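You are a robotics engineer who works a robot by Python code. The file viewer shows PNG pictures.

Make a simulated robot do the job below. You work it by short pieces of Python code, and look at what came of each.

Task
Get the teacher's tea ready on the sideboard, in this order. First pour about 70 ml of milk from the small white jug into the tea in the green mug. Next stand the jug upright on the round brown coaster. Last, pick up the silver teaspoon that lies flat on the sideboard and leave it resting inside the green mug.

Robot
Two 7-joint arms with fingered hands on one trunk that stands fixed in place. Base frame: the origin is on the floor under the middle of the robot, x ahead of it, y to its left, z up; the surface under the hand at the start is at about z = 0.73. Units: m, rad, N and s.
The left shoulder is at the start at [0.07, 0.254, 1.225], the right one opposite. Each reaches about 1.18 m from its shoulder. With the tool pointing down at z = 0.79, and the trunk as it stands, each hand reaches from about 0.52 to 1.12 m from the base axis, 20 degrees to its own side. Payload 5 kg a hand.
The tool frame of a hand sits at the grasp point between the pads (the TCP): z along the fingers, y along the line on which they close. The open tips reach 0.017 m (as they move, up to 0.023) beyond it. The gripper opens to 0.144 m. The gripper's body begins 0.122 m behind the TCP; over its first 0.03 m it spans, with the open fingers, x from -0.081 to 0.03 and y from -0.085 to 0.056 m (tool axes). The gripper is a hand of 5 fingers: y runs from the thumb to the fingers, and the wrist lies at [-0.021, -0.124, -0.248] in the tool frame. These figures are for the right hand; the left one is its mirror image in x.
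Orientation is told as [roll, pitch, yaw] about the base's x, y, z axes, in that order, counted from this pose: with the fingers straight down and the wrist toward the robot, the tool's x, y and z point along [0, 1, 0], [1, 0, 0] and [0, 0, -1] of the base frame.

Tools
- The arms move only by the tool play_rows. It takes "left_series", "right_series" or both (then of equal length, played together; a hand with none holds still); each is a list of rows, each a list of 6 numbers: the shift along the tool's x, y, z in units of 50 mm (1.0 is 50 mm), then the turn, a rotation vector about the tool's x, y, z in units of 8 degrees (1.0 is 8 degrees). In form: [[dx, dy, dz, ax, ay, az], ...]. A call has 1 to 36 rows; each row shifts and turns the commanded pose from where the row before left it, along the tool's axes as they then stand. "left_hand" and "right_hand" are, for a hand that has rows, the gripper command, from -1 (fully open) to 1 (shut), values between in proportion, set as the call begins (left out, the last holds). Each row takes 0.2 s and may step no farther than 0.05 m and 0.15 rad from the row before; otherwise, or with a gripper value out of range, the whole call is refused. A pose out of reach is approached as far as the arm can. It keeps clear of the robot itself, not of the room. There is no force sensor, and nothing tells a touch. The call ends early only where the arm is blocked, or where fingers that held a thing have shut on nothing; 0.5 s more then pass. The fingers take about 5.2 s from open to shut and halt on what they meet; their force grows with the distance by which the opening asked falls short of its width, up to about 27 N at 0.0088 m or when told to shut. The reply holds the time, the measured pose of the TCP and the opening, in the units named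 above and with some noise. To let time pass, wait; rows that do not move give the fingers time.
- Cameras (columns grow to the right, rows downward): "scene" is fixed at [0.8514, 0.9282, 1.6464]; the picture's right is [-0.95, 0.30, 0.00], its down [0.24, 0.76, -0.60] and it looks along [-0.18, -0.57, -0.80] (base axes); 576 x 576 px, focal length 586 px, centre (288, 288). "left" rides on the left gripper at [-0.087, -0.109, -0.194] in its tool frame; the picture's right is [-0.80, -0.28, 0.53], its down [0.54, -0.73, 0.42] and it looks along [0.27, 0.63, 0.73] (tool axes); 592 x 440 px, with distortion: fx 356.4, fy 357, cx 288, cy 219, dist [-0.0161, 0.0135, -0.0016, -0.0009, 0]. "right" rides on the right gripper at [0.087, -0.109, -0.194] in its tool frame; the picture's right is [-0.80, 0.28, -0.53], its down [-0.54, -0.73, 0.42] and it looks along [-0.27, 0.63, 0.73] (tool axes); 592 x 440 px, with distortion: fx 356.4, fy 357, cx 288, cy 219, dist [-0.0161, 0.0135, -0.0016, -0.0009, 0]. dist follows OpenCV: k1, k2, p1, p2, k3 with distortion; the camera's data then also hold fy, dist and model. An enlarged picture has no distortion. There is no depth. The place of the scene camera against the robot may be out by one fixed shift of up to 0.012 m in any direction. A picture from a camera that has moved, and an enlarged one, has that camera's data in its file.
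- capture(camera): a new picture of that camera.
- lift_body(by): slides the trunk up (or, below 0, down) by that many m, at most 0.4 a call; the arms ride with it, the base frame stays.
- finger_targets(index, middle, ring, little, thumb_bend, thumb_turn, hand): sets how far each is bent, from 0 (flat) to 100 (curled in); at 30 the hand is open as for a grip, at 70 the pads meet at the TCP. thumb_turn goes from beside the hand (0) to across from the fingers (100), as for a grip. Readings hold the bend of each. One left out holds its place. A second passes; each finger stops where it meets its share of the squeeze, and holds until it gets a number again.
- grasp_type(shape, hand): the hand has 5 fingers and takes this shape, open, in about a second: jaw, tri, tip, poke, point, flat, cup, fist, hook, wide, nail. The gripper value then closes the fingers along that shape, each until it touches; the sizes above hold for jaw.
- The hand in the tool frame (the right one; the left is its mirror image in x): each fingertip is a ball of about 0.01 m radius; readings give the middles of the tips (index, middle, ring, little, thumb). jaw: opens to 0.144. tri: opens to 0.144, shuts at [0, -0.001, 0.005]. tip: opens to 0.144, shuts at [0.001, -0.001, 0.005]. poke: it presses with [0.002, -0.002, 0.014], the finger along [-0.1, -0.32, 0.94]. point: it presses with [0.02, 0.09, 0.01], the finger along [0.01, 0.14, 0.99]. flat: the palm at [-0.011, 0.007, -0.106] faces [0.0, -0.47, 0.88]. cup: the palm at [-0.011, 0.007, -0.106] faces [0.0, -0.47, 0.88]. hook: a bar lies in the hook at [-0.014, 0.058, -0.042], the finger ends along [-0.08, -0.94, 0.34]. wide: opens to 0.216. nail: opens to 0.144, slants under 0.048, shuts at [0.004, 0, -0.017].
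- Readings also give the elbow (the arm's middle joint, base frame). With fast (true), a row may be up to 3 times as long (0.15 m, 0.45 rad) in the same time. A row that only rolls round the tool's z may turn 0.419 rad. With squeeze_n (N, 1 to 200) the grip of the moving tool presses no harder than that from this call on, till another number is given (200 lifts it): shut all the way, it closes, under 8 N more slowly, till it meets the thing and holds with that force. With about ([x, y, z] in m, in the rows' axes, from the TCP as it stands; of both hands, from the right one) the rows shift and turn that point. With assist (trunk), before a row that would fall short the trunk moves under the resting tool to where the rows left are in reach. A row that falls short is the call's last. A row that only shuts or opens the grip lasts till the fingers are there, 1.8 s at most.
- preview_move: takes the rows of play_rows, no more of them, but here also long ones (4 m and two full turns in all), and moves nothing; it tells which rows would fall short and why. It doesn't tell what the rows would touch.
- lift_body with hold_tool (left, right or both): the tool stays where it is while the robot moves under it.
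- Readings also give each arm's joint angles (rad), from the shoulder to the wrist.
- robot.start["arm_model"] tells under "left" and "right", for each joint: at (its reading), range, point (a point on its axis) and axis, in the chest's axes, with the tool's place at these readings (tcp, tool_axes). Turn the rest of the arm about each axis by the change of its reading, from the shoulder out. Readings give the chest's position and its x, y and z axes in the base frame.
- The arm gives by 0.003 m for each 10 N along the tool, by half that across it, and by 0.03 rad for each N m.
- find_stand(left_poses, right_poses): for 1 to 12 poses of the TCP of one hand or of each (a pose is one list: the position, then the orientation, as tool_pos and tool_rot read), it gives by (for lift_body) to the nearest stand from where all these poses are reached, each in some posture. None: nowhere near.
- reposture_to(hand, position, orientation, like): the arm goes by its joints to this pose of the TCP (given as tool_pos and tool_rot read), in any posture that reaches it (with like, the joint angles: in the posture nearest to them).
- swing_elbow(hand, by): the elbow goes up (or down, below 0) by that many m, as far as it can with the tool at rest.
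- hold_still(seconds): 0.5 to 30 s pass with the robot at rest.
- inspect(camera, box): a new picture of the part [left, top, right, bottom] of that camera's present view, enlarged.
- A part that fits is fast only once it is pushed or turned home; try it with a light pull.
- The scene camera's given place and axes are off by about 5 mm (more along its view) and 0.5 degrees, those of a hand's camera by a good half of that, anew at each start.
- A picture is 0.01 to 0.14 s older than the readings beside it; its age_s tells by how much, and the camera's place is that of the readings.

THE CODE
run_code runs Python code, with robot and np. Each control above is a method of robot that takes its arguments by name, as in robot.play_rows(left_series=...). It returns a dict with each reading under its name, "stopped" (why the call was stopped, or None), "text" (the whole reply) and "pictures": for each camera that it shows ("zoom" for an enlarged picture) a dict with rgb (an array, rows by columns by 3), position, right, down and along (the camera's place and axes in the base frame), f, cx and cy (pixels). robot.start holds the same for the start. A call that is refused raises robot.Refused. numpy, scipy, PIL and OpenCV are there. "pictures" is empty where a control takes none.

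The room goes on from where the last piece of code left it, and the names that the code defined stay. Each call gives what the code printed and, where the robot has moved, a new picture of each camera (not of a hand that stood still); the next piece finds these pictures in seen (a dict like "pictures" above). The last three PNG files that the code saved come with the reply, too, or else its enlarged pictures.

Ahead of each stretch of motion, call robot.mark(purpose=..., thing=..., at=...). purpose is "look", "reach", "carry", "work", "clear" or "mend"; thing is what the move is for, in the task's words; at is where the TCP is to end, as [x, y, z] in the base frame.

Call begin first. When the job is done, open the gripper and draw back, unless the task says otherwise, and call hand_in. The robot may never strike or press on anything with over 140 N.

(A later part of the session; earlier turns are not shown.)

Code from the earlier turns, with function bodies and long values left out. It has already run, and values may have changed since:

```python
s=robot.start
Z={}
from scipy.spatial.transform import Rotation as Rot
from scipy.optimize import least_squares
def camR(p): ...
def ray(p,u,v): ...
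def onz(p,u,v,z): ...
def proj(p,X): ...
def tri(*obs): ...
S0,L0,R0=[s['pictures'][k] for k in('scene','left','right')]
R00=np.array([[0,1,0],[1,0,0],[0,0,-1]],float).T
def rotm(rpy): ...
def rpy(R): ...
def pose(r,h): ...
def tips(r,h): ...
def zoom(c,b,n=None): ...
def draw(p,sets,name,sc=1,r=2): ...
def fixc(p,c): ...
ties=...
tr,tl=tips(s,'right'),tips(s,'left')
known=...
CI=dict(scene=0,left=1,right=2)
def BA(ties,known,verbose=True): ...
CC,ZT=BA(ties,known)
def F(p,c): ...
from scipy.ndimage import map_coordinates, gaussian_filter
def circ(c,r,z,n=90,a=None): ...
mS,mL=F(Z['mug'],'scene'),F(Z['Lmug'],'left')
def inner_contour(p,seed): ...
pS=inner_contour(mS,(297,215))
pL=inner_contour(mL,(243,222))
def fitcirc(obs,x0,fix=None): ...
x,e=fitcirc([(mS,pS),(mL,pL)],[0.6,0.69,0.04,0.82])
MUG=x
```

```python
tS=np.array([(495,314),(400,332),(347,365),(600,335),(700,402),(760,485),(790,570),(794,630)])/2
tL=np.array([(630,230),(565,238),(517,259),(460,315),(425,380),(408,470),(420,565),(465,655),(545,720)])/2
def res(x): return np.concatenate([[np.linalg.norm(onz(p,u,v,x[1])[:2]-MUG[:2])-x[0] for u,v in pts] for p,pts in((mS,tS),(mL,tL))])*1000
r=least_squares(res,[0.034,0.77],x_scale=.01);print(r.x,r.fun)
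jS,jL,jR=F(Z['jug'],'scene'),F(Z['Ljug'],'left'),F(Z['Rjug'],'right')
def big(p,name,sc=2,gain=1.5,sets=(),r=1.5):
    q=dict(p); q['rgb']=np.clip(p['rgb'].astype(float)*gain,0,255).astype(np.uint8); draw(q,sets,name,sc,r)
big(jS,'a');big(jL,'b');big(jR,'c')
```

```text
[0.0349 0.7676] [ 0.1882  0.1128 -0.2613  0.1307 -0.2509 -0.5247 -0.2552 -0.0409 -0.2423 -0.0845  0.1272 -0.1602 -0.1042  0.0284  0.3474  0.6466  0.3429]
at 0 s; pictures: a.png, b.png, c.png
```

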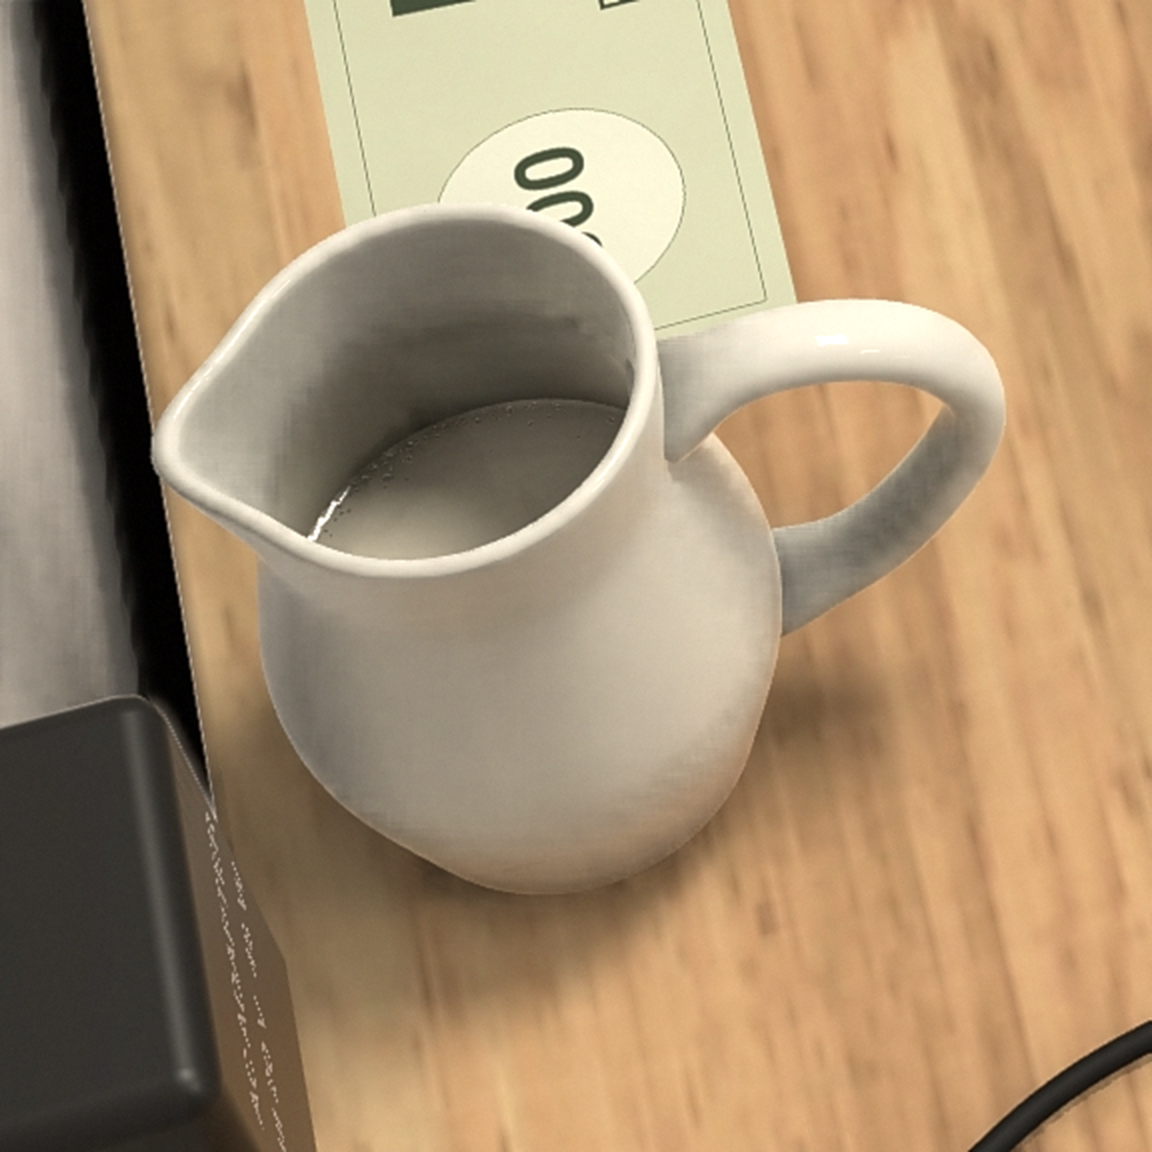

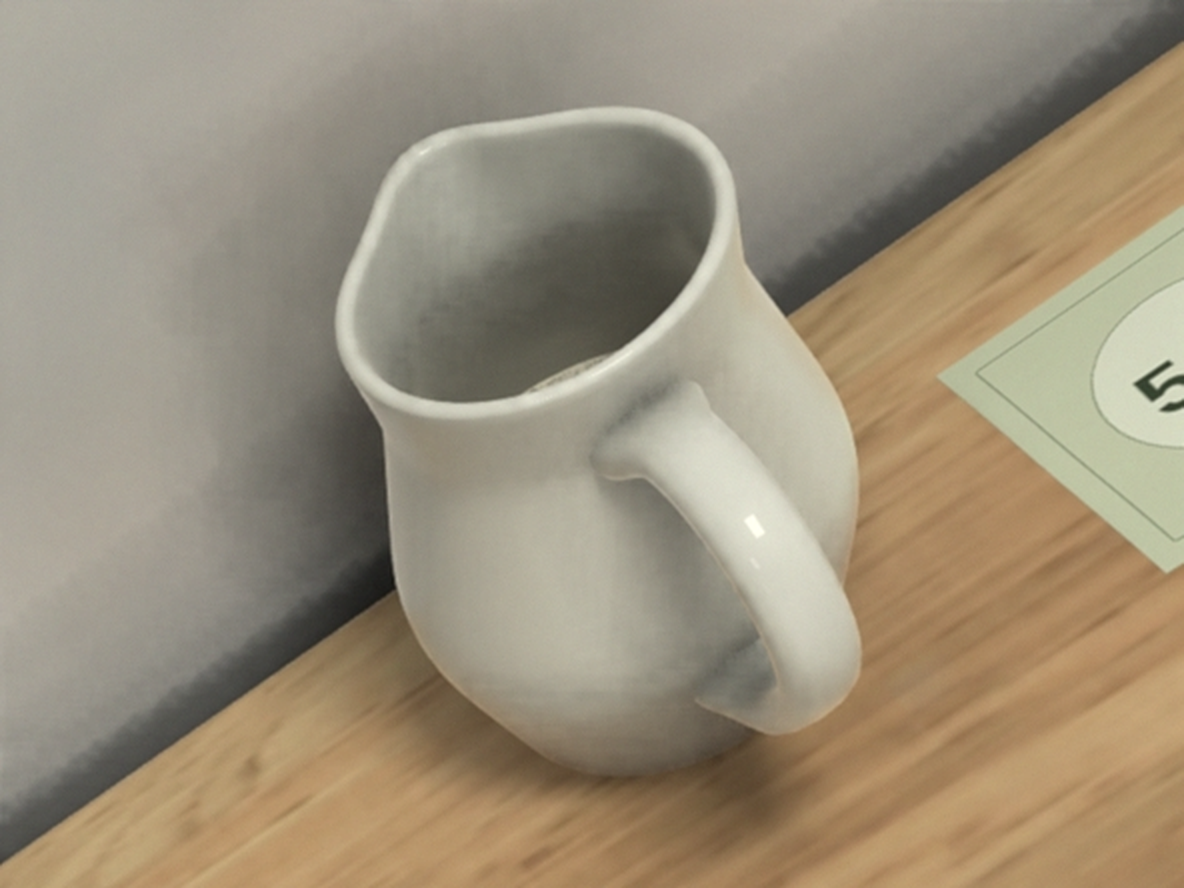

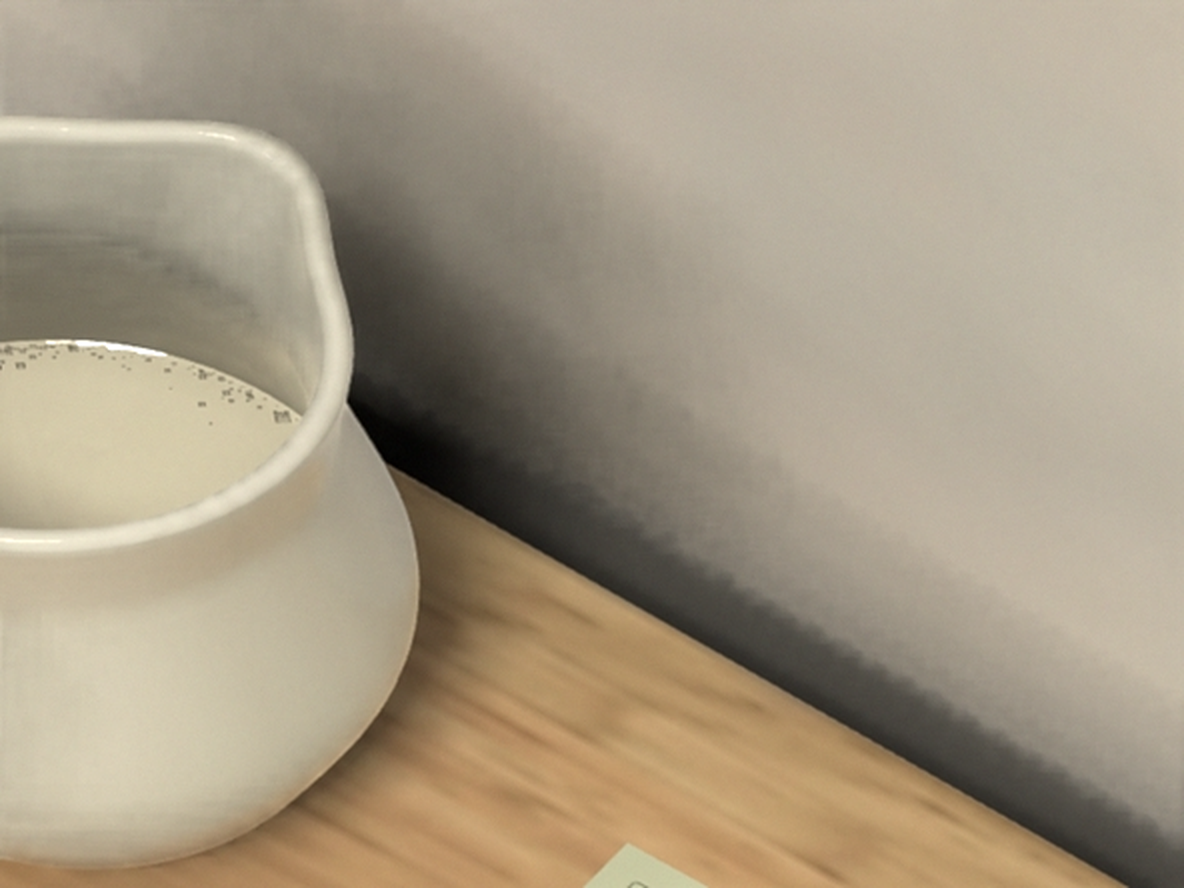

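```python
from scipy.interpolate import CubicSpline
sil=[(jS,[(259,570),(261,640),(280,720),(320,785),(380,830),(430,862),(480,886),(550,894),(620,882),(690,845),(735,790),(760,720),(778,640),(781,580),(770,520),(745,470),(715,435)]),
(jL,[(384,430),(387,500),(394,570),(410,625),(445,678),(500,722),(550,758),(620,775),(690,768),(740,745),(848,570),(858,490),(848,420),(820,365),(785,315),(745,262)]),
(jR,[(350,408),(385,462),(410,520),(419,580),(410,650),(380,712),(330,770),(270,820),(200,853),(110,868),(20,862)])]
rim=[(jS,[(165,450),(190,398),(240,338),(290,275),(360,232),(470,211),(560,228),(620,280),(647,350),(635,430),(590,495),(520,540),(420,566),(340,560),(280,535),(220,500),(178,478)]),
(jL,[(412,155),(470,133),(540,124),(620,115),(690,135),(724,190),(715,260),(670,325),(600,375),(520,405),(440,410),(375,385),(346,325),(360,260),(385,195)]),
(jR,[(20,128),(120,130),(220,132),(280,155),(312,205),(325,280),(340,350),(325,415),(280,468),(200,513),(100,537),(20,541)])]
def rimc(x,n=1440):
    cx,cy,r0,z0,yaw,sp,w,dz=x[:8]; th=np.linspace(-np.pi,np.pi,n); g=np.exp(-(th/w)**2); r=r0+sp*g
    return np.c_[cx+r*np.cos(th+yaw),cy+r*np.sin(th+yaw),z0+dz*g]
def res(x):
    C=rimc(x);out=[]
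    for i,(p,pts) in enumerate(rim):
        uv=proj(p,C)+(x[8+2*(i-1):10+2*(i-1)] if i else 0); t=np.gradient(uv,axis=0);t/=np.linalg.norm(t,axis=1)[:,None]
        for q in np.array(pts)/2:
            k=np.argmin(np.linalg.norm(uv-q,axis=1)); d=q-uv[k]; out.append(t[k,0]*d[1]-t[k,1]*d[0])
    return np.r_[out,x[8:]/2]
r=least_squares(res,[0.937,0.365,0.03,0.825,0,0.01,0.4,0,0,0,0,0],x_scale=[.01]*4+[.3,.01,.3,.01]+[10]*4,diff_step=None);print(r.x,np.abs(r.fun).max())
RIM=r.x
offs=[np.zeros(2),RIM[8:10],RIM[10:12]]
zk=np.linspace(ZT+0.001,RIM[3],9)
def res2(x):
    cs=CubicSpline(zk,x[:9]); zz=np.linspace(zk[0],zk[-1]-0.005,200); out=[]
    for (p,pts),of in zip(sil,offs):
        for q in np.array(pts)/2:
            o,d=ray(p,*(q-of)); P=o+np.outer((zz-o[2])/d[2],d)
            out.append(np.min(np.linalg.norm(P[:,:2]-x[9:11],axis=1)-cs(zz))*1000)
    out.append((x[8]-RIM[2]-0.0013)*1000)
    return np.r_[out,np.diff(x[:9],3)*50]
r=least_squares(res2,np.r_[[.028,.034,.038,.04,.038,.034,.031,.03,.031],RIM[:2]],x_scale=.01);print(r.x,np.abs(r.fun).max());print(zk-ZT)
JP=CubicSpline(zk-ZT,r.x[:9]); JC=r.x[9:11]
milk=[(jS,[(310,538),(345,487),(400,440),(470,410),(540,399),(620,406)]),(jL,[(527,391),(565,370),(608,354)]),(jR,[(5,342),(70,339),(160,351),(240,379),(300,415)])]
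def res3(x): return np.concatenate([[np.linalg.norm(onz(p,*(q-of),x[1])[:2]-JC)-x[0] for q in np.array(pts)/2] for (p,pts),of in zip(milk,offs)])*1000
r=least_squares(res3,[0.034,0.78],x_scale=.01);print('milk',r.x,r.x[1]-ZT,JP(r.x[1]-ZT),r.fun)
# handle in its plane
yaw=RIM[4]; n=np.array([-np.sin(yaw),np.cos(yaw),0]); e=np.array([np.cos(yaw),np.sin(yaw),0]); c=np.r_[JC,ZT]
print('handle tri',tri((jS,832/2,341/2),(jL,755/2,524/2)))
for q in [(680,395),(760,350),(850,340),(930,350),(975,400),(950,480),(880,545),(800,580)]:
    o,d=ray(jS,*np.array(q)/2); P=o+d*((c-o)@n)/(d@n); print(q,(P-c)@e,P[2]-ZT,proj(jL,P)*2)
```

```text
[ 0.9356  0.3673  0.0298  0.8262 -0.0091  0.0079  0.3302  0.0002 -0.0562  1.1269 -2.3586  1.6542] 1.56794939563632
[0.028  0.0322 0.0359 0.0379 0.0358 0.0331 0.0301 0.0297 0.0311 0.936  0.3674] 0.5858114281113124
[0.001  0.0134 0.0257 0.0381 0.0505 0.0628 0.0752 0.0876 0.1   ]
milk [0.0345 0.7678] 0.04157422427421131 0.0376019870780414 [-0.5263 -0.1372  0.2818  0.0688 -0.1199  0.2107 -0.0769  0.0175 -0.0799 -0.0597  0.1626  0.2088  0.0879 -0.0381]
handle tri (array([0.8811, 0.3649, 0.8052]), [0.0017, 0.0017])
(680, 395) -0.03182034890253733 0.08256199571948497 [[658.3839 433.6832]]
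(760, 350) -0.04450905337919778 0.08865564523221836 [[692.5535 449.2256]]
(850, 340) -0.057034827621103845 0.08541172398801355 [[740.4761 505.2161]]
(930, 350) -0.06752789357650546 0.07773640827891604 [[787.8122 573.8261]]
(975, 400) -0.07177681475051075 0.06193599769837166 [[822.9784 653.5539]]
(950, 480) -0.0650510734107236 0.04255661388423593 [[823.0777 706.1943]]
(880, 545) -0.05241206870737838 0.02995260549453016 [[795.4832 710.6241]]
(800, 580) -0.039581565102000414 0.02612598735861893 [[758.1424 682.088 ]]
at 0 s; pictures: none, as the robot has not moved
```

```python
# jug interior voxels (jug frame: x spout, z up from base)
g=0.001
xs,ys,zs=np.meshgrid(np.arange(-.04,.045,g),np.arange(-.04,.04,g)+g/2,np.arange(0.005,.101,g)+g/2,indexing='ij')
th=np.arctan2(ys,xs); rr=np.hypot(xs,ys)
rin=JP(zs)-0.003+0.008*np.exp(-(th/0.33)**2)*np.clip((zs-0.075)/0.026,0,1)**1.5
V=np.c_[xs[rr<rin],ys[rr<rin],zs[rr<rin]]
V0=(V[:,2]<0.0416).sum()/1000; print('milk',V0,'cap',len(V)/1000)
LIP=np.array([0.0375,0,0.101])
for a in range(56,100,2):
    up=np.array([-np.sin(np.radians(a)),0,np.cos(np.radians(a))])
    print(a,round(V0-((V-LIP)@up<0).sum()/1000,1),end=' | ')
print()
S1,L1,R1=F(S0,'scene'),F(L0,'left'),F(R0,'right')
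p,R=pose(s,'right'); z=F(Z['ft_r'],'scene')
for n,(u,v),x in [('iPIP',(225,270),.02),('iDIP',(216,388),.019),('mPIP',(100,211),-.005),('mDIP',(138,349),-.006),('tMCP',(663,111),.011),('tIP',(738,250),.01)]:
    o,d=ray(z,u/1.5,v/1.5); o=R.T@(o-p); d=R.T@d; print(n,o+d*(x-o[0])/d[0])
print('kettle base',[onz(L1,u/2,v/2,ZT+0.01) for u,v in[(560,523),(605,555),(625,610),(605,675),(572,705)]])
for zz in(0.93,0.96): print('kettle top',zz,[onz(S1,u/2,v/2,zz) for u,v in[(688,1122),(772,1048),(660,1038),(558,1140)]])
print('adapter',tri((F(Z['sS'],'scene'),196,47),(F(Z['sL'],'left'),442,92)),tri((F(Z['sS'],'scene'),241,205),(F(Z['sL'],'left'),406,252)))
sp=F(Z['spoon'],'scene')
cp=np.array([onz(sp,u,v,ZT+0.005) for u,v in[(36,140),(60,90),(135,66),(205,88),(231,135),(205,185),(133,210),(62,190)]])
r=least_squares(lambda y:np.linalg.norm(cp[:,:2]-y[:2],axis=1)-y[2],[.62,.1,.05]);print('coaster',r.x,r.fun); COA=r.x
for n,(u,v) in dict(spoon_tip=(318,291),spoon_neck=(348,362),spoon_end=(409,532),edge1=(235,0),edge2=(505,576)).items(): print(n,onz(sp,u,v,ZT+0.003))
```

```text
milk 118.094 cap 279.33
56 -6.0 | 58 5.9 | 60 17.8 | 62 29.4 | 64 40.5 | 66 51.2 | 68 61.3 | 70 70.9 | 72 79.7 | 74 87.9 | 76 95.3 | 78 102.1 | 80 107.9 | 82 112.6 | 84 116.0 | 86 117.7 | 88 118.1 | 90 118.1 | 92 118.1 | 94 118.1 | 96 118.1 | 98 118.1 | 
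iPIP [ 0.02    0.0624 -0.0508]
iDIP [ 0.019   0.0741 -0.0172]
mPIP [-0.005   0.0906 -0.0588]
mDIP [-0.006   0.0928 -0.0177]
tMCP [ 0.011  -0.0608 -0.0693]
tIP [ 0.01   -0.0748 -0.0255]
kettle base [array([0.8418, 0.7635, 0.7362]), array([0.7832, 0.7301, 0.7362]), array([0.7246, 0.7305, 0.7362]), array([0.6812, 0.7689, 0.7362]), array([0.672 , 0.8079, 0.7362])]
kettle top 0.93 [array([0.7453, 0.8045, 0.93  ]), array([0.6846, 0.7824, 0.93  ]), array([0.7444, 0.7571, 0.93  ]), array([0.8173, 0.791 , 0.93  ])]
kettle top 0.96 [array([0.7497, 0.8098, 0.96  ]), array([0.6916, 0.7885, 0.96  ]), array([0.7489, 0.7644, 0.96  ]), array([0.8187, 0.7968, 0.96  ])]
adapter (array([0.9644, 0.4723, 0.9292]), [0.0006, 0.0006]) (array([0.9652, 0.527 , 0.8648]), [0.0001, 0.0001])
coaster [0.6209 0.1064 0.0503] [-0.0007  0.0003 -0.      0.0001  0.0001 -0.0003  0.0001  0.0006]
spoon_tip [0.5645 0.2311 0.7292]
spoon_neck [0.5656 0.2769 0.7292]
spoon_end [0.5728 0.3771 0.7292]
edge1 [0.5388 0.0259 0.7292]
edge2 [0.5404 0.4125 0.7292]
at 0 s; pictures: none, as the robot has not moved
```

```python
AM=s['arm_model']
def fk(q,h='left',chest=None):
    m=AM[h]; T=np.eye(4); pts=[]
    for i in range(7):
        a=np.array(m['axis'][i]);a=a/np.linalg.norm(a);p=np.array(m['point'][i]); pts.append(T[:3,:3]@p+T[:3,3])
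        Ri=Rot.from_rotvec(a*(q[i]-m['at'][i])).as_matrix(); Ti=np.eye(4);Ti[:3,:3]=Ri;Ti[:3,3]=p-Ri@p; T=T@Ti
    cp=np.array(s['chest position']) if chest is None else chest; cR=np.array(s['chest axes']).T
    return cp+cR@(T[:3,:3]@m['tcp']+T[:3,3]), cR@T[:3,:3]@np.array(m['tool_axes']).T, cp+np.array(pts)@cR.T
q0=np.array(s['left_joint angles']); print(fk(q0))
def ik(p,R,q,h='left',chest=None,w=0.003):
    rg=np.array(AM[h]['range'])
    def res(x):
        P,RR,_=fk(x,h,chest); return np.r_[P-p,0.3*Rot.from_matrix(RR@R.T).as_rotvec(),w*(x-q)]
    r=least_squares(res,np.clip(q,rg[:,0]+.021,rg[:,1]-.021),bounds=(rg[:,0]+.02,rg[:,1]-.02)); return r.x,np.linalg.norm(r.fun[:6])
rad=np.radians
Rz=lambda a:Rot.from_euler('z',a,degrees=True).as_matrix()
Ry=lambda a:Rot.from_euler('y',a,degrees=True).as_matrix()
Rx=lambda a:Rot.from_euler('x',a,degrees=True).as_matrix()
RH=np.array([[0,0,-1],[0,1,0],[1,0,0]],float).T  # left hand level, index up, z along +X
def interp(pa,Ra,pb,Rb,n):
    rv=Rot.from_matrix(Ra.T@Rb).as_rotvec()
    return [(pa+(pb-pa)*t,Ra@Rot.from_rotvec(rv*t).as_matrix()) for t in np.arange(1,n+1)/n]
def rows_of(p,R,path):
    out=[]
    for P,RR in path:
        out.append([float(v) for v in np.r_[R.T@(P-p)/0.05,np.degrees(Rot.from_matrix(R.T@RR).as_rotvec())/8]]); p,R=P,RR
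    return out
JB=np.r_[JC,ZT]; MC=np.r_[MUG[:2],MUG[3]]
for th_,phi in((30,0),(30,15),(30,-20)):
  for az in(-45,-20,0,25):
    Rg=Rz(phi)@Ry(th_)@RH; pg=np.array([0,0,0.06])
    def tool(b,Rj): return b+Rj@pg,Rj@Rg
    def pour(t): 
        Rj=Rz(az)@Ry(t); return tool(MC+[0,0,.025]-Rj@LIP,Rj)
    way=[tool(JB+[-.12,0,.06],np.eye(3)),tool(JB,np.eye(3)),tool(MC+[0,-.05,.03],Rz(az)),pour(50),pour(75),tool(MC+[0,-.05,.03],Rz(az)),tool(np.r_[COA[:2],ZT+.005],Rz(-40))]
    q=q0;cur=pose(s,'left');print(th_,phi,az)
    for i,w_ in enumerate(way):
        for P,RR in interp(*cur,*w_,5): q,e=ik(P,RR,q)
        cur=w_
        if i in(1,2,4,6): print('   ',i,q.round(2),round(e,4),fk(q)[2][3].round(2),fk(q)[2][5].round(2))
```

```text
(array([0.5576, 0.6021, 1.1005]), array([[ 0.001 ,  1.    ,  0.004 ],
       [ 1.    , -0.001 ,  0.0033],
       [ 0.0033,  0.004 , -1.    ]]), array([[0.0704, 0.173 , 1.2251],
       [0.0704, 0.2551, 1.2252],
       [0.0736, 0.3851, 1.1725],
       [0.1094, 0.6957, 1.0685],
       [0.2221, 0.6943, 1.1559],
       [0.4323, 0.6227, 1.3484],
       [0.4656, 0.6229, 1.3046]]))
30 0 -45
    1 [ 0.4   0.01 -0.03  1.45 -0.81 -1.    2.13] 0.0 [0.29 0.26 0.81] [0.71 0.24 0.89]
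    2 [-0.63  0.84  0.72  1.95  1.36 -0.6   0.87] 0.0001 [-0.08  0.62  0.97] [0.34 0.71 1.02]
    4 [-0.82  1.52  0.61  1.97  0.75 -1.38  1.21] 0.0 [0.09 0.72 1.2 ] [0.5  0.6  1.12]
    6 [-0.35 -0.25 -0.11  2.25 -0.21 -0.74  1.15] 0.0 [-0.05  0.13  0.79] [0.37 0.16 0.9 ]
30 0 -20
    1 [ 0.4   0.01 -0.03  1.45 -0.81 -1.    2.13] 0.0 [0.29 0.26 0.81] [0.71 0.24 0.89]
    2 [-0.49  0.63  0.63  2.19  0.45 -0.83  1.63] 0.0 [-0.08  0.55  0.89] [0.33 0.6  1.02]
    4 [-0.66  1.8   0.28  1.92  1.   -1.49  1.74] 0.0 [0.17 0.71 1.3 ] [0.54 0.57 1.12]
    6 [-0.27  0.11 -0.32  2.25 -0.42 -0.87  1.67] 0.0 [-0.02  0.29  0.77] [0.37 0.16 0.9 ]
30 0 0
    1 [ 0.4   0.01 -0.03  1.45 -0.81 -1.    2.13] 0.0 [0.29 0.26 0.81] [0.71 0.24 0.89]
    2 [-0.26  0.38  0.52  2.28 -0.04 -1.14  1.76] 0.0 [-0.01  0.44  0.8 ] [0.36 0.51 1.02]
    4 [ 0.69  1.34 -0.79  1.83  0.85 -1.99  1.79] 0.0002 [0.17 0.71 1.14] [0.58 0.56 1.12]
    6 [ 0.29  0.75 -1.07  2.25 -0.5  -1.29  2.57] 0.0 [0.19 0.55 0.88] [0.37 0.16 0.9 ]
30 0 25
    1 [ 0.4   0.01 -0.03  1.45 -0.81 -1.    2.13] 0.0 [0.29 0.26 0.81] [0.71 0.24 0.89]
    2 [-0.01  0.12  0.38  2.25 -0.64 -1.38  1.87] 0.0 [0.1  0.33 0.76] [0.44 0.43 1.02]
    4 [ 0.69  0.05  0.68  1.68 -1.25 -1.99  0.64] 0.0 [0.39 0.3  0.88] [0.63 0.57 1.12]
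    6 [-0.35 -0.23 -0.12  2.25 -0.23 -0.75  1.19] 0.0 [-0.05  0.14  0.79] [0.37 0.16 0.9 ]
30 15 -45
    1 [ 0.5   0.02 -0.17  1.3  -0.96 -1.28  2.42] 0.0 [0.33 0.26 0.83] [0.75 0.19 0.89]
    2 [-0.75  0.87  0.68  2.1   0.63 -0.54  1.7 ] 0.0001 [-0.1   0.63  1.  ] [0.33 0.64 1.02]
    4 [-0.96  1.51  0.64  2.08  0.44 -1.44  1.49] 0.0 [0.08 0.72 1.2 ] [0.46 0.56 1.08]
    6 [-0.31 -0.12 -0.35  2.2  -0.81 -0.92  1.84] 0.0 [-0.04  0.19  0.77] [0.36 0.09 0.9 ]
30 15 -20
    1 [ 0.5   0.02 -0.17  1.3  -0.96 -1.28  2.42] 0.0 [0.33 0.26 0.83] [0.75 0.19 0.89]
    2 [-0.39  0.55  0.52  2.27  0.06 -1.07  1.9 ] 0.0 [-0.05  0.51  0.85] [0.35 0.53 1.02]
    4 [ 0.16  1.19 -0.24  1.99  0.3  -1.99  1.47] 0.0001 [0.13 0.69 1.05] [0.53 0.52 1.08]
    6 [-0.26 -0.   -0.42  2.2  -0.82 -1.02  1.95] 0.0 [-0.02  0.24  0.77] [0.36 0.09 0.9 ]
30 15 0
    1 [ 0.5   0.02 -0.17  1.3  -0.96 -1.28  2.42] 0.0 [0.33 0.26 0.83] [0.75 0.19 0.89]
    2 [-0.16  0.36  0.36  2.28 -0.38 -1.37  1.98] 0.0 [0.03 0.43 0.79] [0.4  0.46 1.02]
    4 [ 0.37  0.28  0.34  1.85 -0.9  -1.99  0.66] 0.0 [0.26 0.4  0.82] [0.59 0.51 1.08]
    6 [-0.39 -0.38 -0.2   2.2  -0.74 -0.71  1.55] 0.0 [-0.06  0.07  0.81] [0.36 0.09 0.9 ]
30 15 25
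    1 [ 0.5   0.02 -0.17  1.3  -0.96 -1.28  2.42] 0.0 [0.33 0.26 0.83] [0.75 0.19 0.89]
    2 [ 0.08  0.19  0.23  2.15 -0.88 -1.64  2.08] 0.0 [0.14 0.35 0.77] [0.49 0.4  1.02]
    4 [ 0.62  0.07  0.54  1.62 -1.36 -1.99  0.8 ] 0.0 [0.36 0.3  0.86] [0.67 0.53 1.08]
    6 [-0.35 -0.23 -0.28  2.2  -0.79 -0.82  1.72] 0.0 [-0.05  0.14  0.79] [0.36 0.09 0.9 ]
30 -20 -45
    1 [ 0.35  0.    0.15  1.52 -0.33 -0.74  1.53] 0.0 [0.26 0.26 0.8 ] [0.68 0.33 0.89]
    2 [-0.27  0.76  0.72  1.69  1.67 -1.1   0.32] 0.0 [0.01 0.59 0.91] [0.38 0.79 1.02]
    4 [-0.56  1.7   0.28  1.73  1.25 -1.26  0.9 ] 0.0 [0.14 0.72 1.27] [0.55 0.67 1.15]
    6 [-0.25 -0.03 -0.02  2.22  0.37 -0.87  0.83] 0.0 [-0.01  0.24  0.76] [0.4  0.24 0.9 ]
30 -20 -20
    1 [ 0.35  0.    0.15  1.52 -0.33 -0.74  1.53] 0.0 [0.26 0.26 0.8 ] [0.68 0.33 0.89]
    2 [-0.44  0.65  0.74  2.    1.13 -0.8   0.92] 0.0 [-0.06  0.56  0.89] [0.33 0.69 1.02]
    4 [-0.64  1.75  0.34  1.73  1.31 -1.39  1.33] 0.0 [0.15 0.71 1.28] [0.56 0.65 1.15]
    6 [-0.24  0.13 -0.12  2.22  0.29 -0.81  1.05] 0.0 [-0.01  0.31  0.77] [0.4  0.24 0.9 ]
30 -20 0
    1 [ 0.35  0.    0.15  1.52 -0.33 -0.74  1.53] 0.0 [0.26 0.26 0.8 ] [0.68 0.33 0.89]
    2 [-0.31  0.43  0.7   2.19  0.53 -0.95  1.33] 0.0 [-0.03  0.47  0.82] [0.33 0.6  1.02]
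    4 [ 0.27  1.21 -0.12  1.72  0.91 -1.99  1.44] 0.0 [0.15 0.69 1.07] [0.57 0.65 1.15]
    6 [-0.23  0.18 -0.15  2.22  0.26 -0.8   1.12] 0.0 [-0.    0.34  0.77] [0.4  0.24 0.9 ]
30 -20 25
    1 [ 0.35  0.    0.15  1.52 -0.33 -0.74  1.53] 0.0 [0.26 0.26 0.8 ] [0.68 0.33 0.89]
    2 [-0.07  0.1   0.6   2.29 -0.15 -1.16  1.49] 0.0 [0.07 0.32 0.76] [0.37 0.49 1.02]
    4 [ 0.86  0.03  0.92  1.67 -1.17 -1.99  0.39] 0.0 [0.44 0.3  0.94] [0.59 0.64 1.15]
    6 [-0.23 -0.35  0.17  2.22  0.46 -1.    0.44] 0.0 [0.   0.1  0.79] [0.4  0.24 0.9 ]
at 0 s; pictures: none, as the robot has not moved
```

```python
TH=20; Rg=Ry(TH)@RH; pg=np.array([-0.005,0,0.078])
def tool(b,Rj): return b+Rj@pg,Rj@Rg
def ease(n,ramp=0.3):
    t=(np.arange(n)+.5)/n; v=np.minimum(1,np.minimum(t,1-t)/ramp); v=np.sin(v*np.pi/2); return np.cumsum(v)/v.sum()
def bez(P,t):
    P=[np.array(p,float) for p in P]
    while len(P)>1: P=[a+(b-a)*t for a,b in zip(P[:-1],P[1:])]
    return P[0]
def slerp(Ra,Rb,t): return Ra@Rot.from_rotvec(Rot.from_matrix(Ra.T@Rb).as_rotvec()*t).as_matrix()
cmd=(np.array(s['left_tool_pos']),R00.copy())
gp=tool(JB,np.eye(3)); pre=(gp[0]+[-0.115,0,0.03],Rg)
path1=[(bez([cmd[0],[0.58,0.47,1.02],[0.70,0.367,0.88],pre[0]],t),slerp(cmd[1],Rg,t)) for t in ease(20)]
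rows=rows_of(*cmd,path1); A=np.array(rows); print(np.linalg.norm(A[:,:3],axis=1).max(),np.linalg.norm(A[:,3:],axis=1).max()*8/57.3)
for az in(-35,):
    def pour(t): 
        Rj=Rz(az)@Ry(t); return tool(MC+[0,0,.025]-Rj@LIP,Rj)
    way=path1+[gp,tool(JB+[-.1,0,.1],np.eye(3)),tool(MC+[0,-.05,.04],Rz(az)),pour(50),pour(78),tool(MC+[0,-.05,.04],Rz(az)),tool(np.r_[COA[:2],ZT+.06],Rz(-35)),tool(np.r_[COA[:2],ZT+.005],Rz(-35))]
    r=robot.preview_move(left_series=rows_of(*cmd,way)); print(r['text'])
q=q0
for P,RR in path1+interp(*pre,*gp,3):
    q,e=ik(P,RR,q); J=fk(q)[2]; print(P.round(2),q.round(2),round(e,4),J[3].round(2),J[5].round(2),(P+RR@[-.087,-.109,-.194]).round(2))
```

```text
0.6259452746575539 0.1216942395309048
every row is in reach
left fingertips at the last pose, as now bent (base frame): [[0.668, 0.169, 0.819], [0.663, 0.175, 0.795], [0.652, 0.183, 0.775], [0.624, 0.199, 0.763], [0.57, 0.038, 0.811]]
[0.56 0.6  1.09] [ 0.05  1.17  0.55  2.04  1.24 -1.64  0.25] 0.0 [0.11 0.69 1.06] [0.44 0.62 1.34] [0.45 0.52 1.29]
[0.56 0.59 1.09] [ 0.05  1.14  0.56  2.07  1.21 -1.64  0.3 ] 0.0 [0.11 0.69 1.05] [0.43 0.62 1.33] [0.45 0.51 1.28]
[0.57 0.58 1.08] [ 0.03  1.1   0.57  2.12  1.17 -1.62  0.38] 0.0 [0.11 0.68 1.03] [0.42 0.6  1.31] [0.45 0.49 1.27]
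[0.57 0.56 1.06] [ 0.02  1.04  0.56  2.17  1.1  -1.6   0.47] 0.0 [0.1  0.67 1.01] [0.42 0.58 1.29] [0.46 0.47 1.25]
[0.58 0.54 1.05] [ 0.01  0.97  0.54  2.23  1.   -1.56  0.58] 0.0 [0.1  0.65 0.98] [0.41 0.56 1.27] [0.46 0.45 1.24]
[0.59 0.51 1.03] [-0.    0.89  0.51  2.29  0.89 -1.53  0.69] 0.0 [0.1  0.63 0.95] [0.41 0.54 1.24] [0.47 0.43 1.22]
[0.6  0.49 1.01] [-0.01  0.81  0.45  2.33  0.75 -1.49  0.79] 0.0 [0.1  0.6  0.91] [0.41 0.51 1.2 ] [0.48 0.41 1.19]
[0.62 0.47 0.99] [-0.01  0.72  0.39  2.36  0.6  -1.45  0.89] 0.0 [0.1  0.57 0.88] [0.41 0.48 1.17] [0.49 0.39 1.17]
[0.64 0.45 0.97] [-0.01  0.62  0.33  2.37  0.45 -1.41  0.97] 0.0 [0.1  0.54 0.85] [0.41 0.46 1.14] [0.5  0.37 1.15]
[0.65 0.44 0.95] [-0.01  0.52  0.26  2.36  0.28 -1.36  1.05] 0.0 [0.1  0.49 0.82] [0.42 0.43 1.11] [0.51 0.35 1.13]
[0.67 0.42 0.93] [-0.01  0.41  0.21  2.34  0.12 -1.29  1.12] 0.0 [0.1  0.45 0.8 ] [0.43 0.4  1.07] [0.53 0.33 1.1 ]
[0.69 0.41 0.92] [-0.01  0.3   0.16  2.3  -0.03 -1.21  1.2 ] 0.0 [0.1  0.4  0.78] [0.44 0.37 1.04] [0.54 0.32 1.08]
[0.71 0.39 0.9 ] [-0.    0.19  0.13  2.25 -0.18 -1.13  1.28] 0.0 [0.1  0.35 0.77] [0.46 0.35 1.01] [0.56 0.3  1.06]
[0.73 0.38 0.88] [ 0.01  0.08  0.12  2.18 -0.32 -1.04  1.38] 0.0 [0.11 0.3  0.76] [0.48 0.32 0.98] [0.58 0.29 1.04]
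[0.75 0.38 0.87] [ 0.03 -0.02  0.12  2.1  -0.46 -0.95  1.49] 0.0 [0.12 0.25 0.76] [0.5  0.3  0.96] [0.6  0.28 1.02]
[0.77 0.37 0.85] [ 0.06 -0.12  0.14  2.02 -0.59 -0.87  1.6 ] 0.0 [0.13 0.21 0.76] [0.52 0.28 0.94] [0.62 0.27 1.01]
[0.79 0.37 0.85] [ 0.09 -0.19  0.17  1.95 -0.71 -0.8   1.72] 0.0 [0.15 0.17 0.77] [0.54 0.26 0.92] [0.64 0.26 1.  ]
[0.8  0.37 0.84] [ 0.12 -0.24  0.19  1.89 -0.81 -0.76  1.82] 0.0 [0.16 0.15 0.78] [0.56 0.25 0.91] [0.65 0.26 0.99]
[0.81 0.37 0.84] [ 0.14 -0.27  0.21  1.85 -0.87 -0.73  1.88] 0.0 [0.17 0.14 0.78] [0.57 0.25 0.9 ] [0.66 0.26 0.98]
[0.82 0.37 0.83] [ 0.15 -0.28  0.22  1.84 -0.89 -0.73  1.91] 0.0 [0.17 0.13 0.78] [0.58 0.24 0.9 ] [0.66 0.26 0.98]
[0.85 0.37 0.82] [ 0.23 -0.27  0.24  1.73 -0.94 -0.7   1.96] 0.0 [0.2  0.14 0.79] [0.61 0.24 0.89] [0.7  0.26 0.97]
[0.89 0.37 0.81] [ 0.3  -0.26  0.25  1.6  -1.   -0.67  2.03] 0.0 [0.24 0.14 0.8 ] [0.65 0.24 0.88] [0.74 0.26 0.96]
[0.93 0.37 0.8 ] [ 0.38 -0.24  0.27  1.47 -1.06 -0.65  2.11] 0.0 [0.27 0.15 0.81] [0.69 0.24 0.87] [0.78 0.26 0.95]
at 0 s; pictures: scene
```

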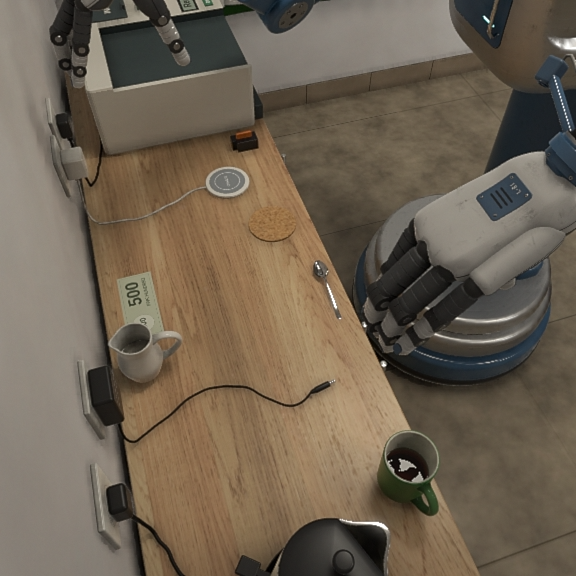

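```python
Z['spoon6']=zoom('scene',[280,240,376,336]); Z['mug0']=zoom('scene',[360,420,456,516])
LOG=[]
def play(path,show=True,**kw):
    global cmd,last
    r=robot.play_rows(left_series=rows_of(*cmd,path),**kw); last=r; LOG.append(r)
    cmd=(np.array(path[-1][0]),np.array(path[-1][1]))
    p,R=pose(r,'left')
    print('stopped',r['stopped'],'clock',r['clock'],'pos',p,'err',p-cmd[0],'rot err deg',np.degrees(Rot.from_matrix(R@cmd[1].T).as_rotvec()).round(2))
    if r['stopped']: print(r['text'])
    elif show:
        for k in('left_grip_width','left_bend','left_fingertips','left_joint angles','left_elbow','chest position'): print(k,r[k])
    return r
robot.mark(purpose='reach',thing='small white jug',at=[float(v) for v in gp[0]])
r=play(path1,left_hand=-0.6)
print(r['text'])
```

```text
stopped None clock 5.2 pos [0.8153 0.3636 0.8358] err [-0.0007 -0.0038  0.0016] rot err deg [ 0.06 -0.02 -0.1 ]
left_grip_width 0.1171
left_bend [38.0, 38.0, 38.0, 38.0, 37.0, 98.0]
left_fingertips [[-0.0082, 0.0675, 0.0058], [0.0157, 0.0678, 0.0055], [0.0392, 0.0693, 0.0002], [0.0605, 0.0695, -0.0215], [0.0, -0.0692, 0.0039]]
left_joint angles [0.134, 0.173, -0.178, 1.866, -0.808, -1.114, 2.309]
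left_elbow [0.1682, 0.3283, 0.7693]
chest position [0.0053, 0.0022, 1.2239]
clock: 5.2
left_tool_pos: [0.8153, 0.3636, 0.8358]
left_tool_rot: [-1.222, -0.001, 1.569]
left_grip_width: 0.1171
left_shape: jaw
left_bend: [38.0, 38.0, 38.0, 38.0, 37.0, 98.0]
left_fingertips: [[-0.0082, 0.0675, 0.0058], [0.0157, 0.0678, 0.0055], [0.0392, 0.0693, 0.0002], [0.0605, 0.0695, -0.0215], [0.0, -0.0692, 0.0039]]
left_joint angles: [0.134, 0.173, -0.178, 1.866, -0.808, -1.114, 2.309]
left_elbow: [0.1682, 0.3283, 0.7693]
right_tool_pos: [0.8307, 0.071, 1.1172]
right_tool_rot: [-0.002, 0.001, -0.001]
right_grip_width: 0.144
right_shape: jaw
right_bend: [30.0, 30.0, 30.0, 30.0, 30.0, 97.0]
right_fingertips: [[0.0085, 0.081, 0.0048], [-0.0166, 0.0817, 0.0063], [-0.039, 0.0829, 0.0004], [-0.0609, 0.0788, -0.0263], [0.0, -0.0828, 0.0038]]
right_joint angles: [1.15, -0.101, -0.567, 1.478, 0.197, -1.951, 0.621]
right_elbow: [0.5047, -0.1869, 1.0617]
left joints allow a turn about the tool's z of: [3.84, -1.047]
trunk travel left (down, up): [-0.322, 0.618]
chest position: [0.0053, 0.0022, 1.2239]
chest axes: [[1.0, 0.0, -0.0056], [0.0, 1.0, -0.0013], [0.0056, 0.0013, 1.0]]
at 5 s; pictures: scene, left, 021_zoom.png, 022_zoom.png
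```

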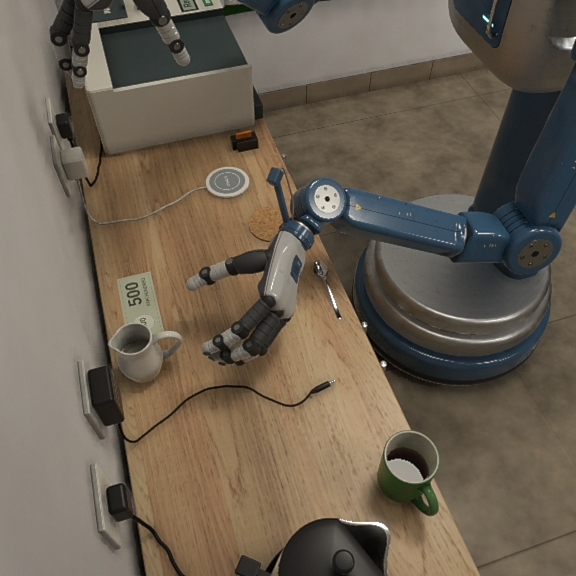

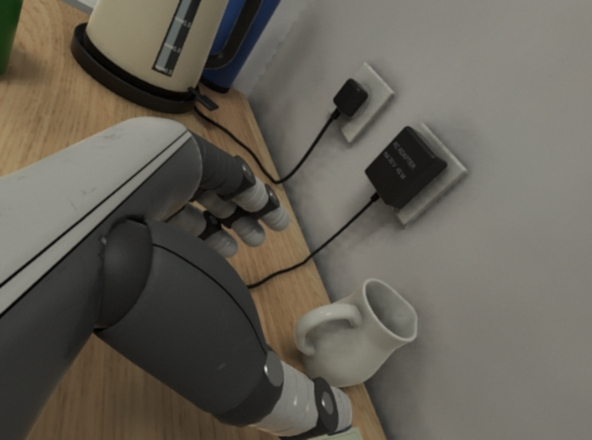

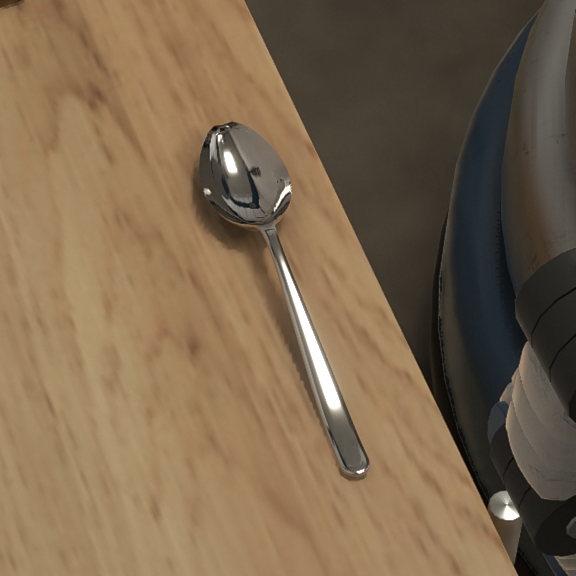

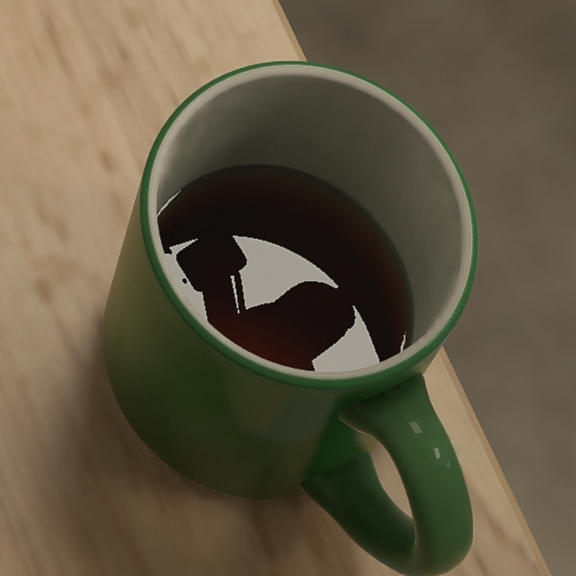

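```python
def jugpts(b,Rj):
    x=RIM.copy(); x[:2]=0; x[3]=RIM[3]-ZT; x[4]=0
    rimP=rimc(x,80); body=np.vstack([circ([0,0],float(JP(h)),h,50) for h in(0.001,0.038)])
    hd=np.array([[-.0318,0,.0826],[-.0445,0,.0887],[-.057,0,.0854],[-.0675,0,.0777],[-.0718,0,.062],[-.065,0,.0426],[-.0524,0,.03],[-.0396,0,.026]])
    return [(b+rimP@Rj.T,'red'),(b+body@Rj.T,'blue'),(b+hd@Rj.T,'lime')]
z=F(zoom('left',[270,265,440,395]),'left'); Z['pre_L']=z; big(z,'a',2,1.4,jugpts(JB,np.eye(3))+[(tips(last,'left'),'yellow')])
z=F(zoom('scene',[95,240,265,410]),'scene'); Z['pre_S']=z; big(z,'b',2,1.3,jugpts(JB,np.eye(3))+[(tips(last,'left'),'yellow')])
```

```text
at 5 s; pictures: a.png, b.png
```

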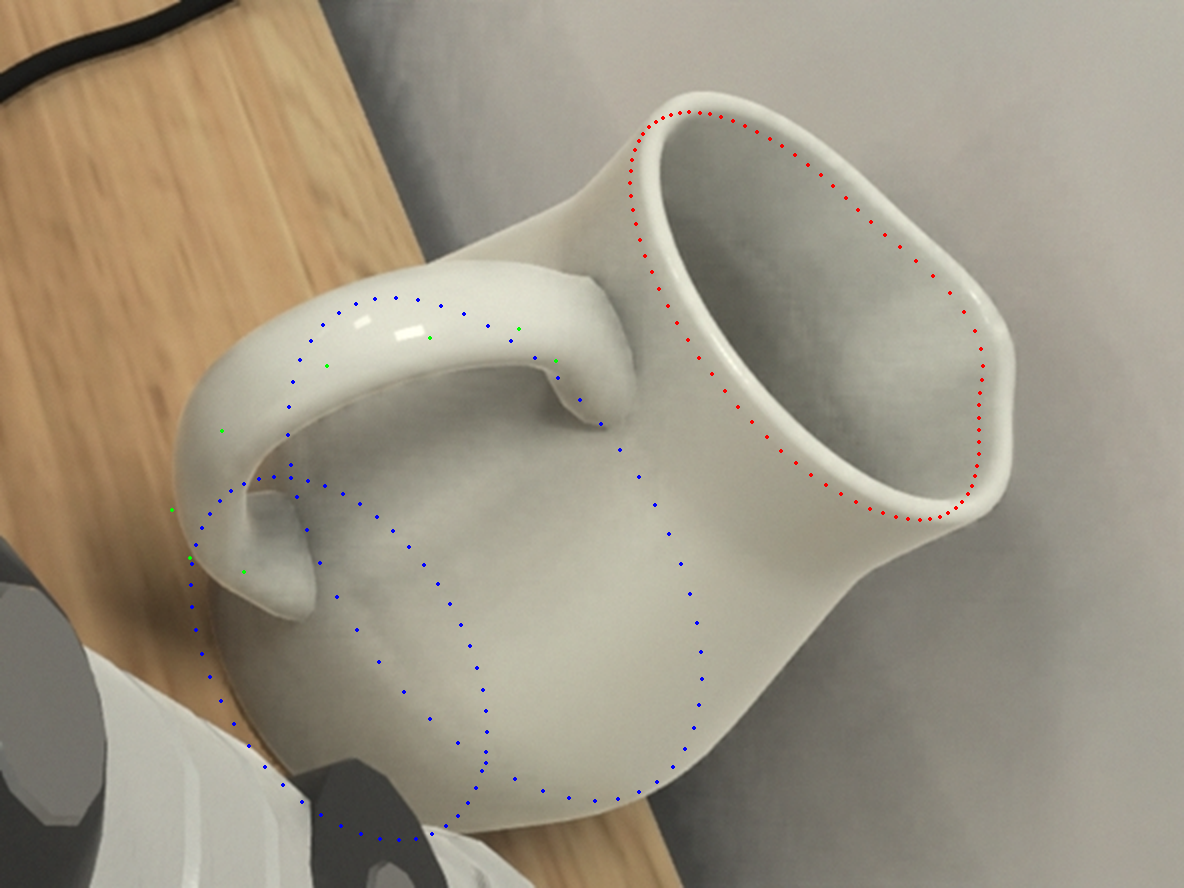

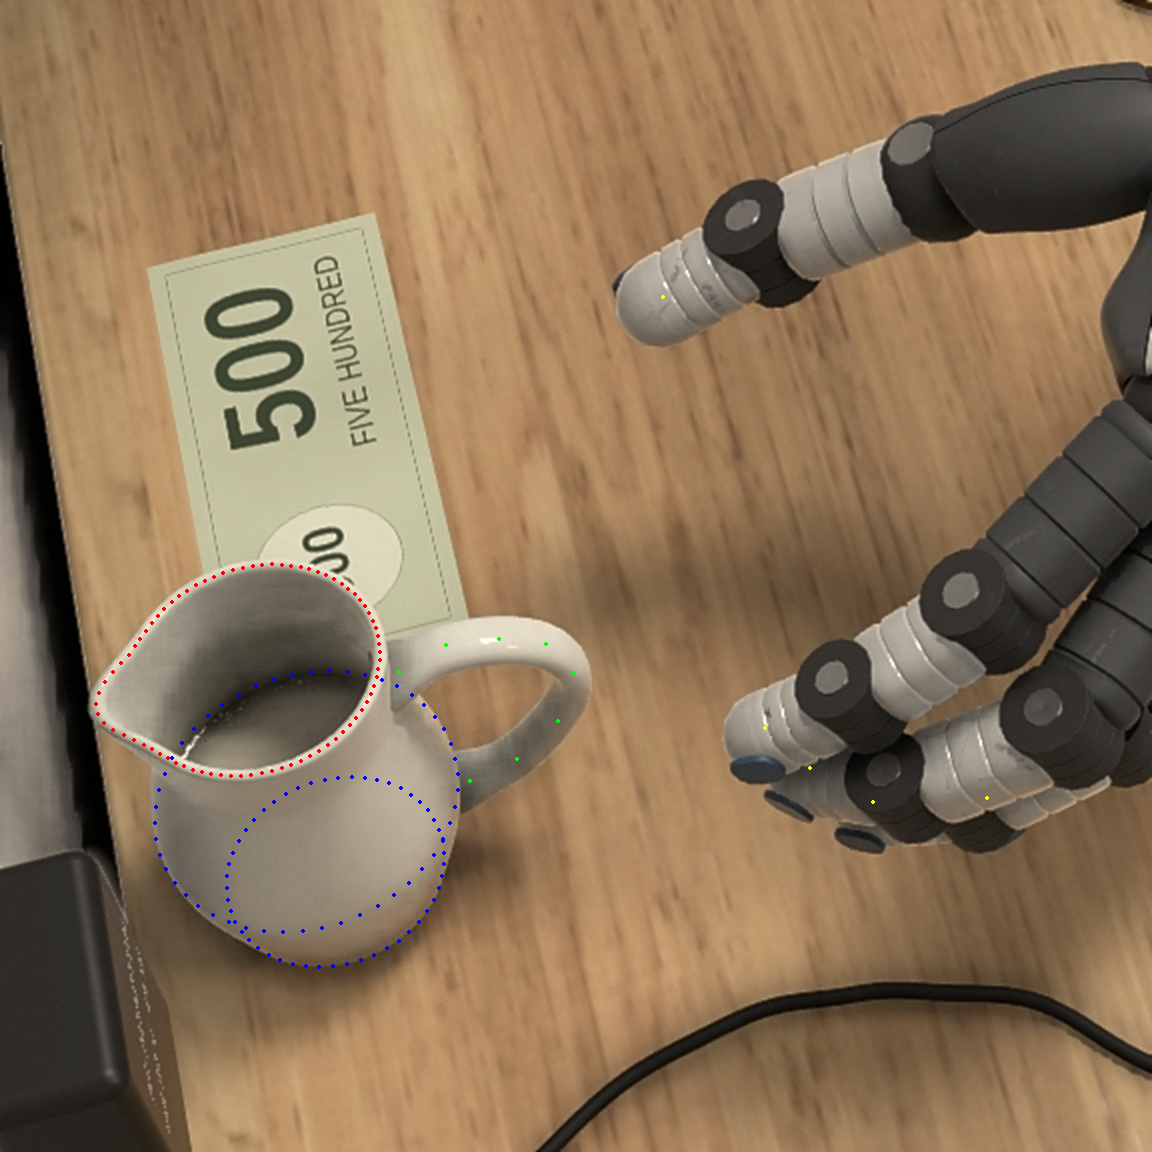

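```python
z=zoom('left',[320,50,480,230],'s2L'); big(z,'s2L',2,1.3)
z=zoom('scene',[295,300,395,400],'c2S')
```

```text
at 5 s; pictures: s2L.png, c2S.png
```

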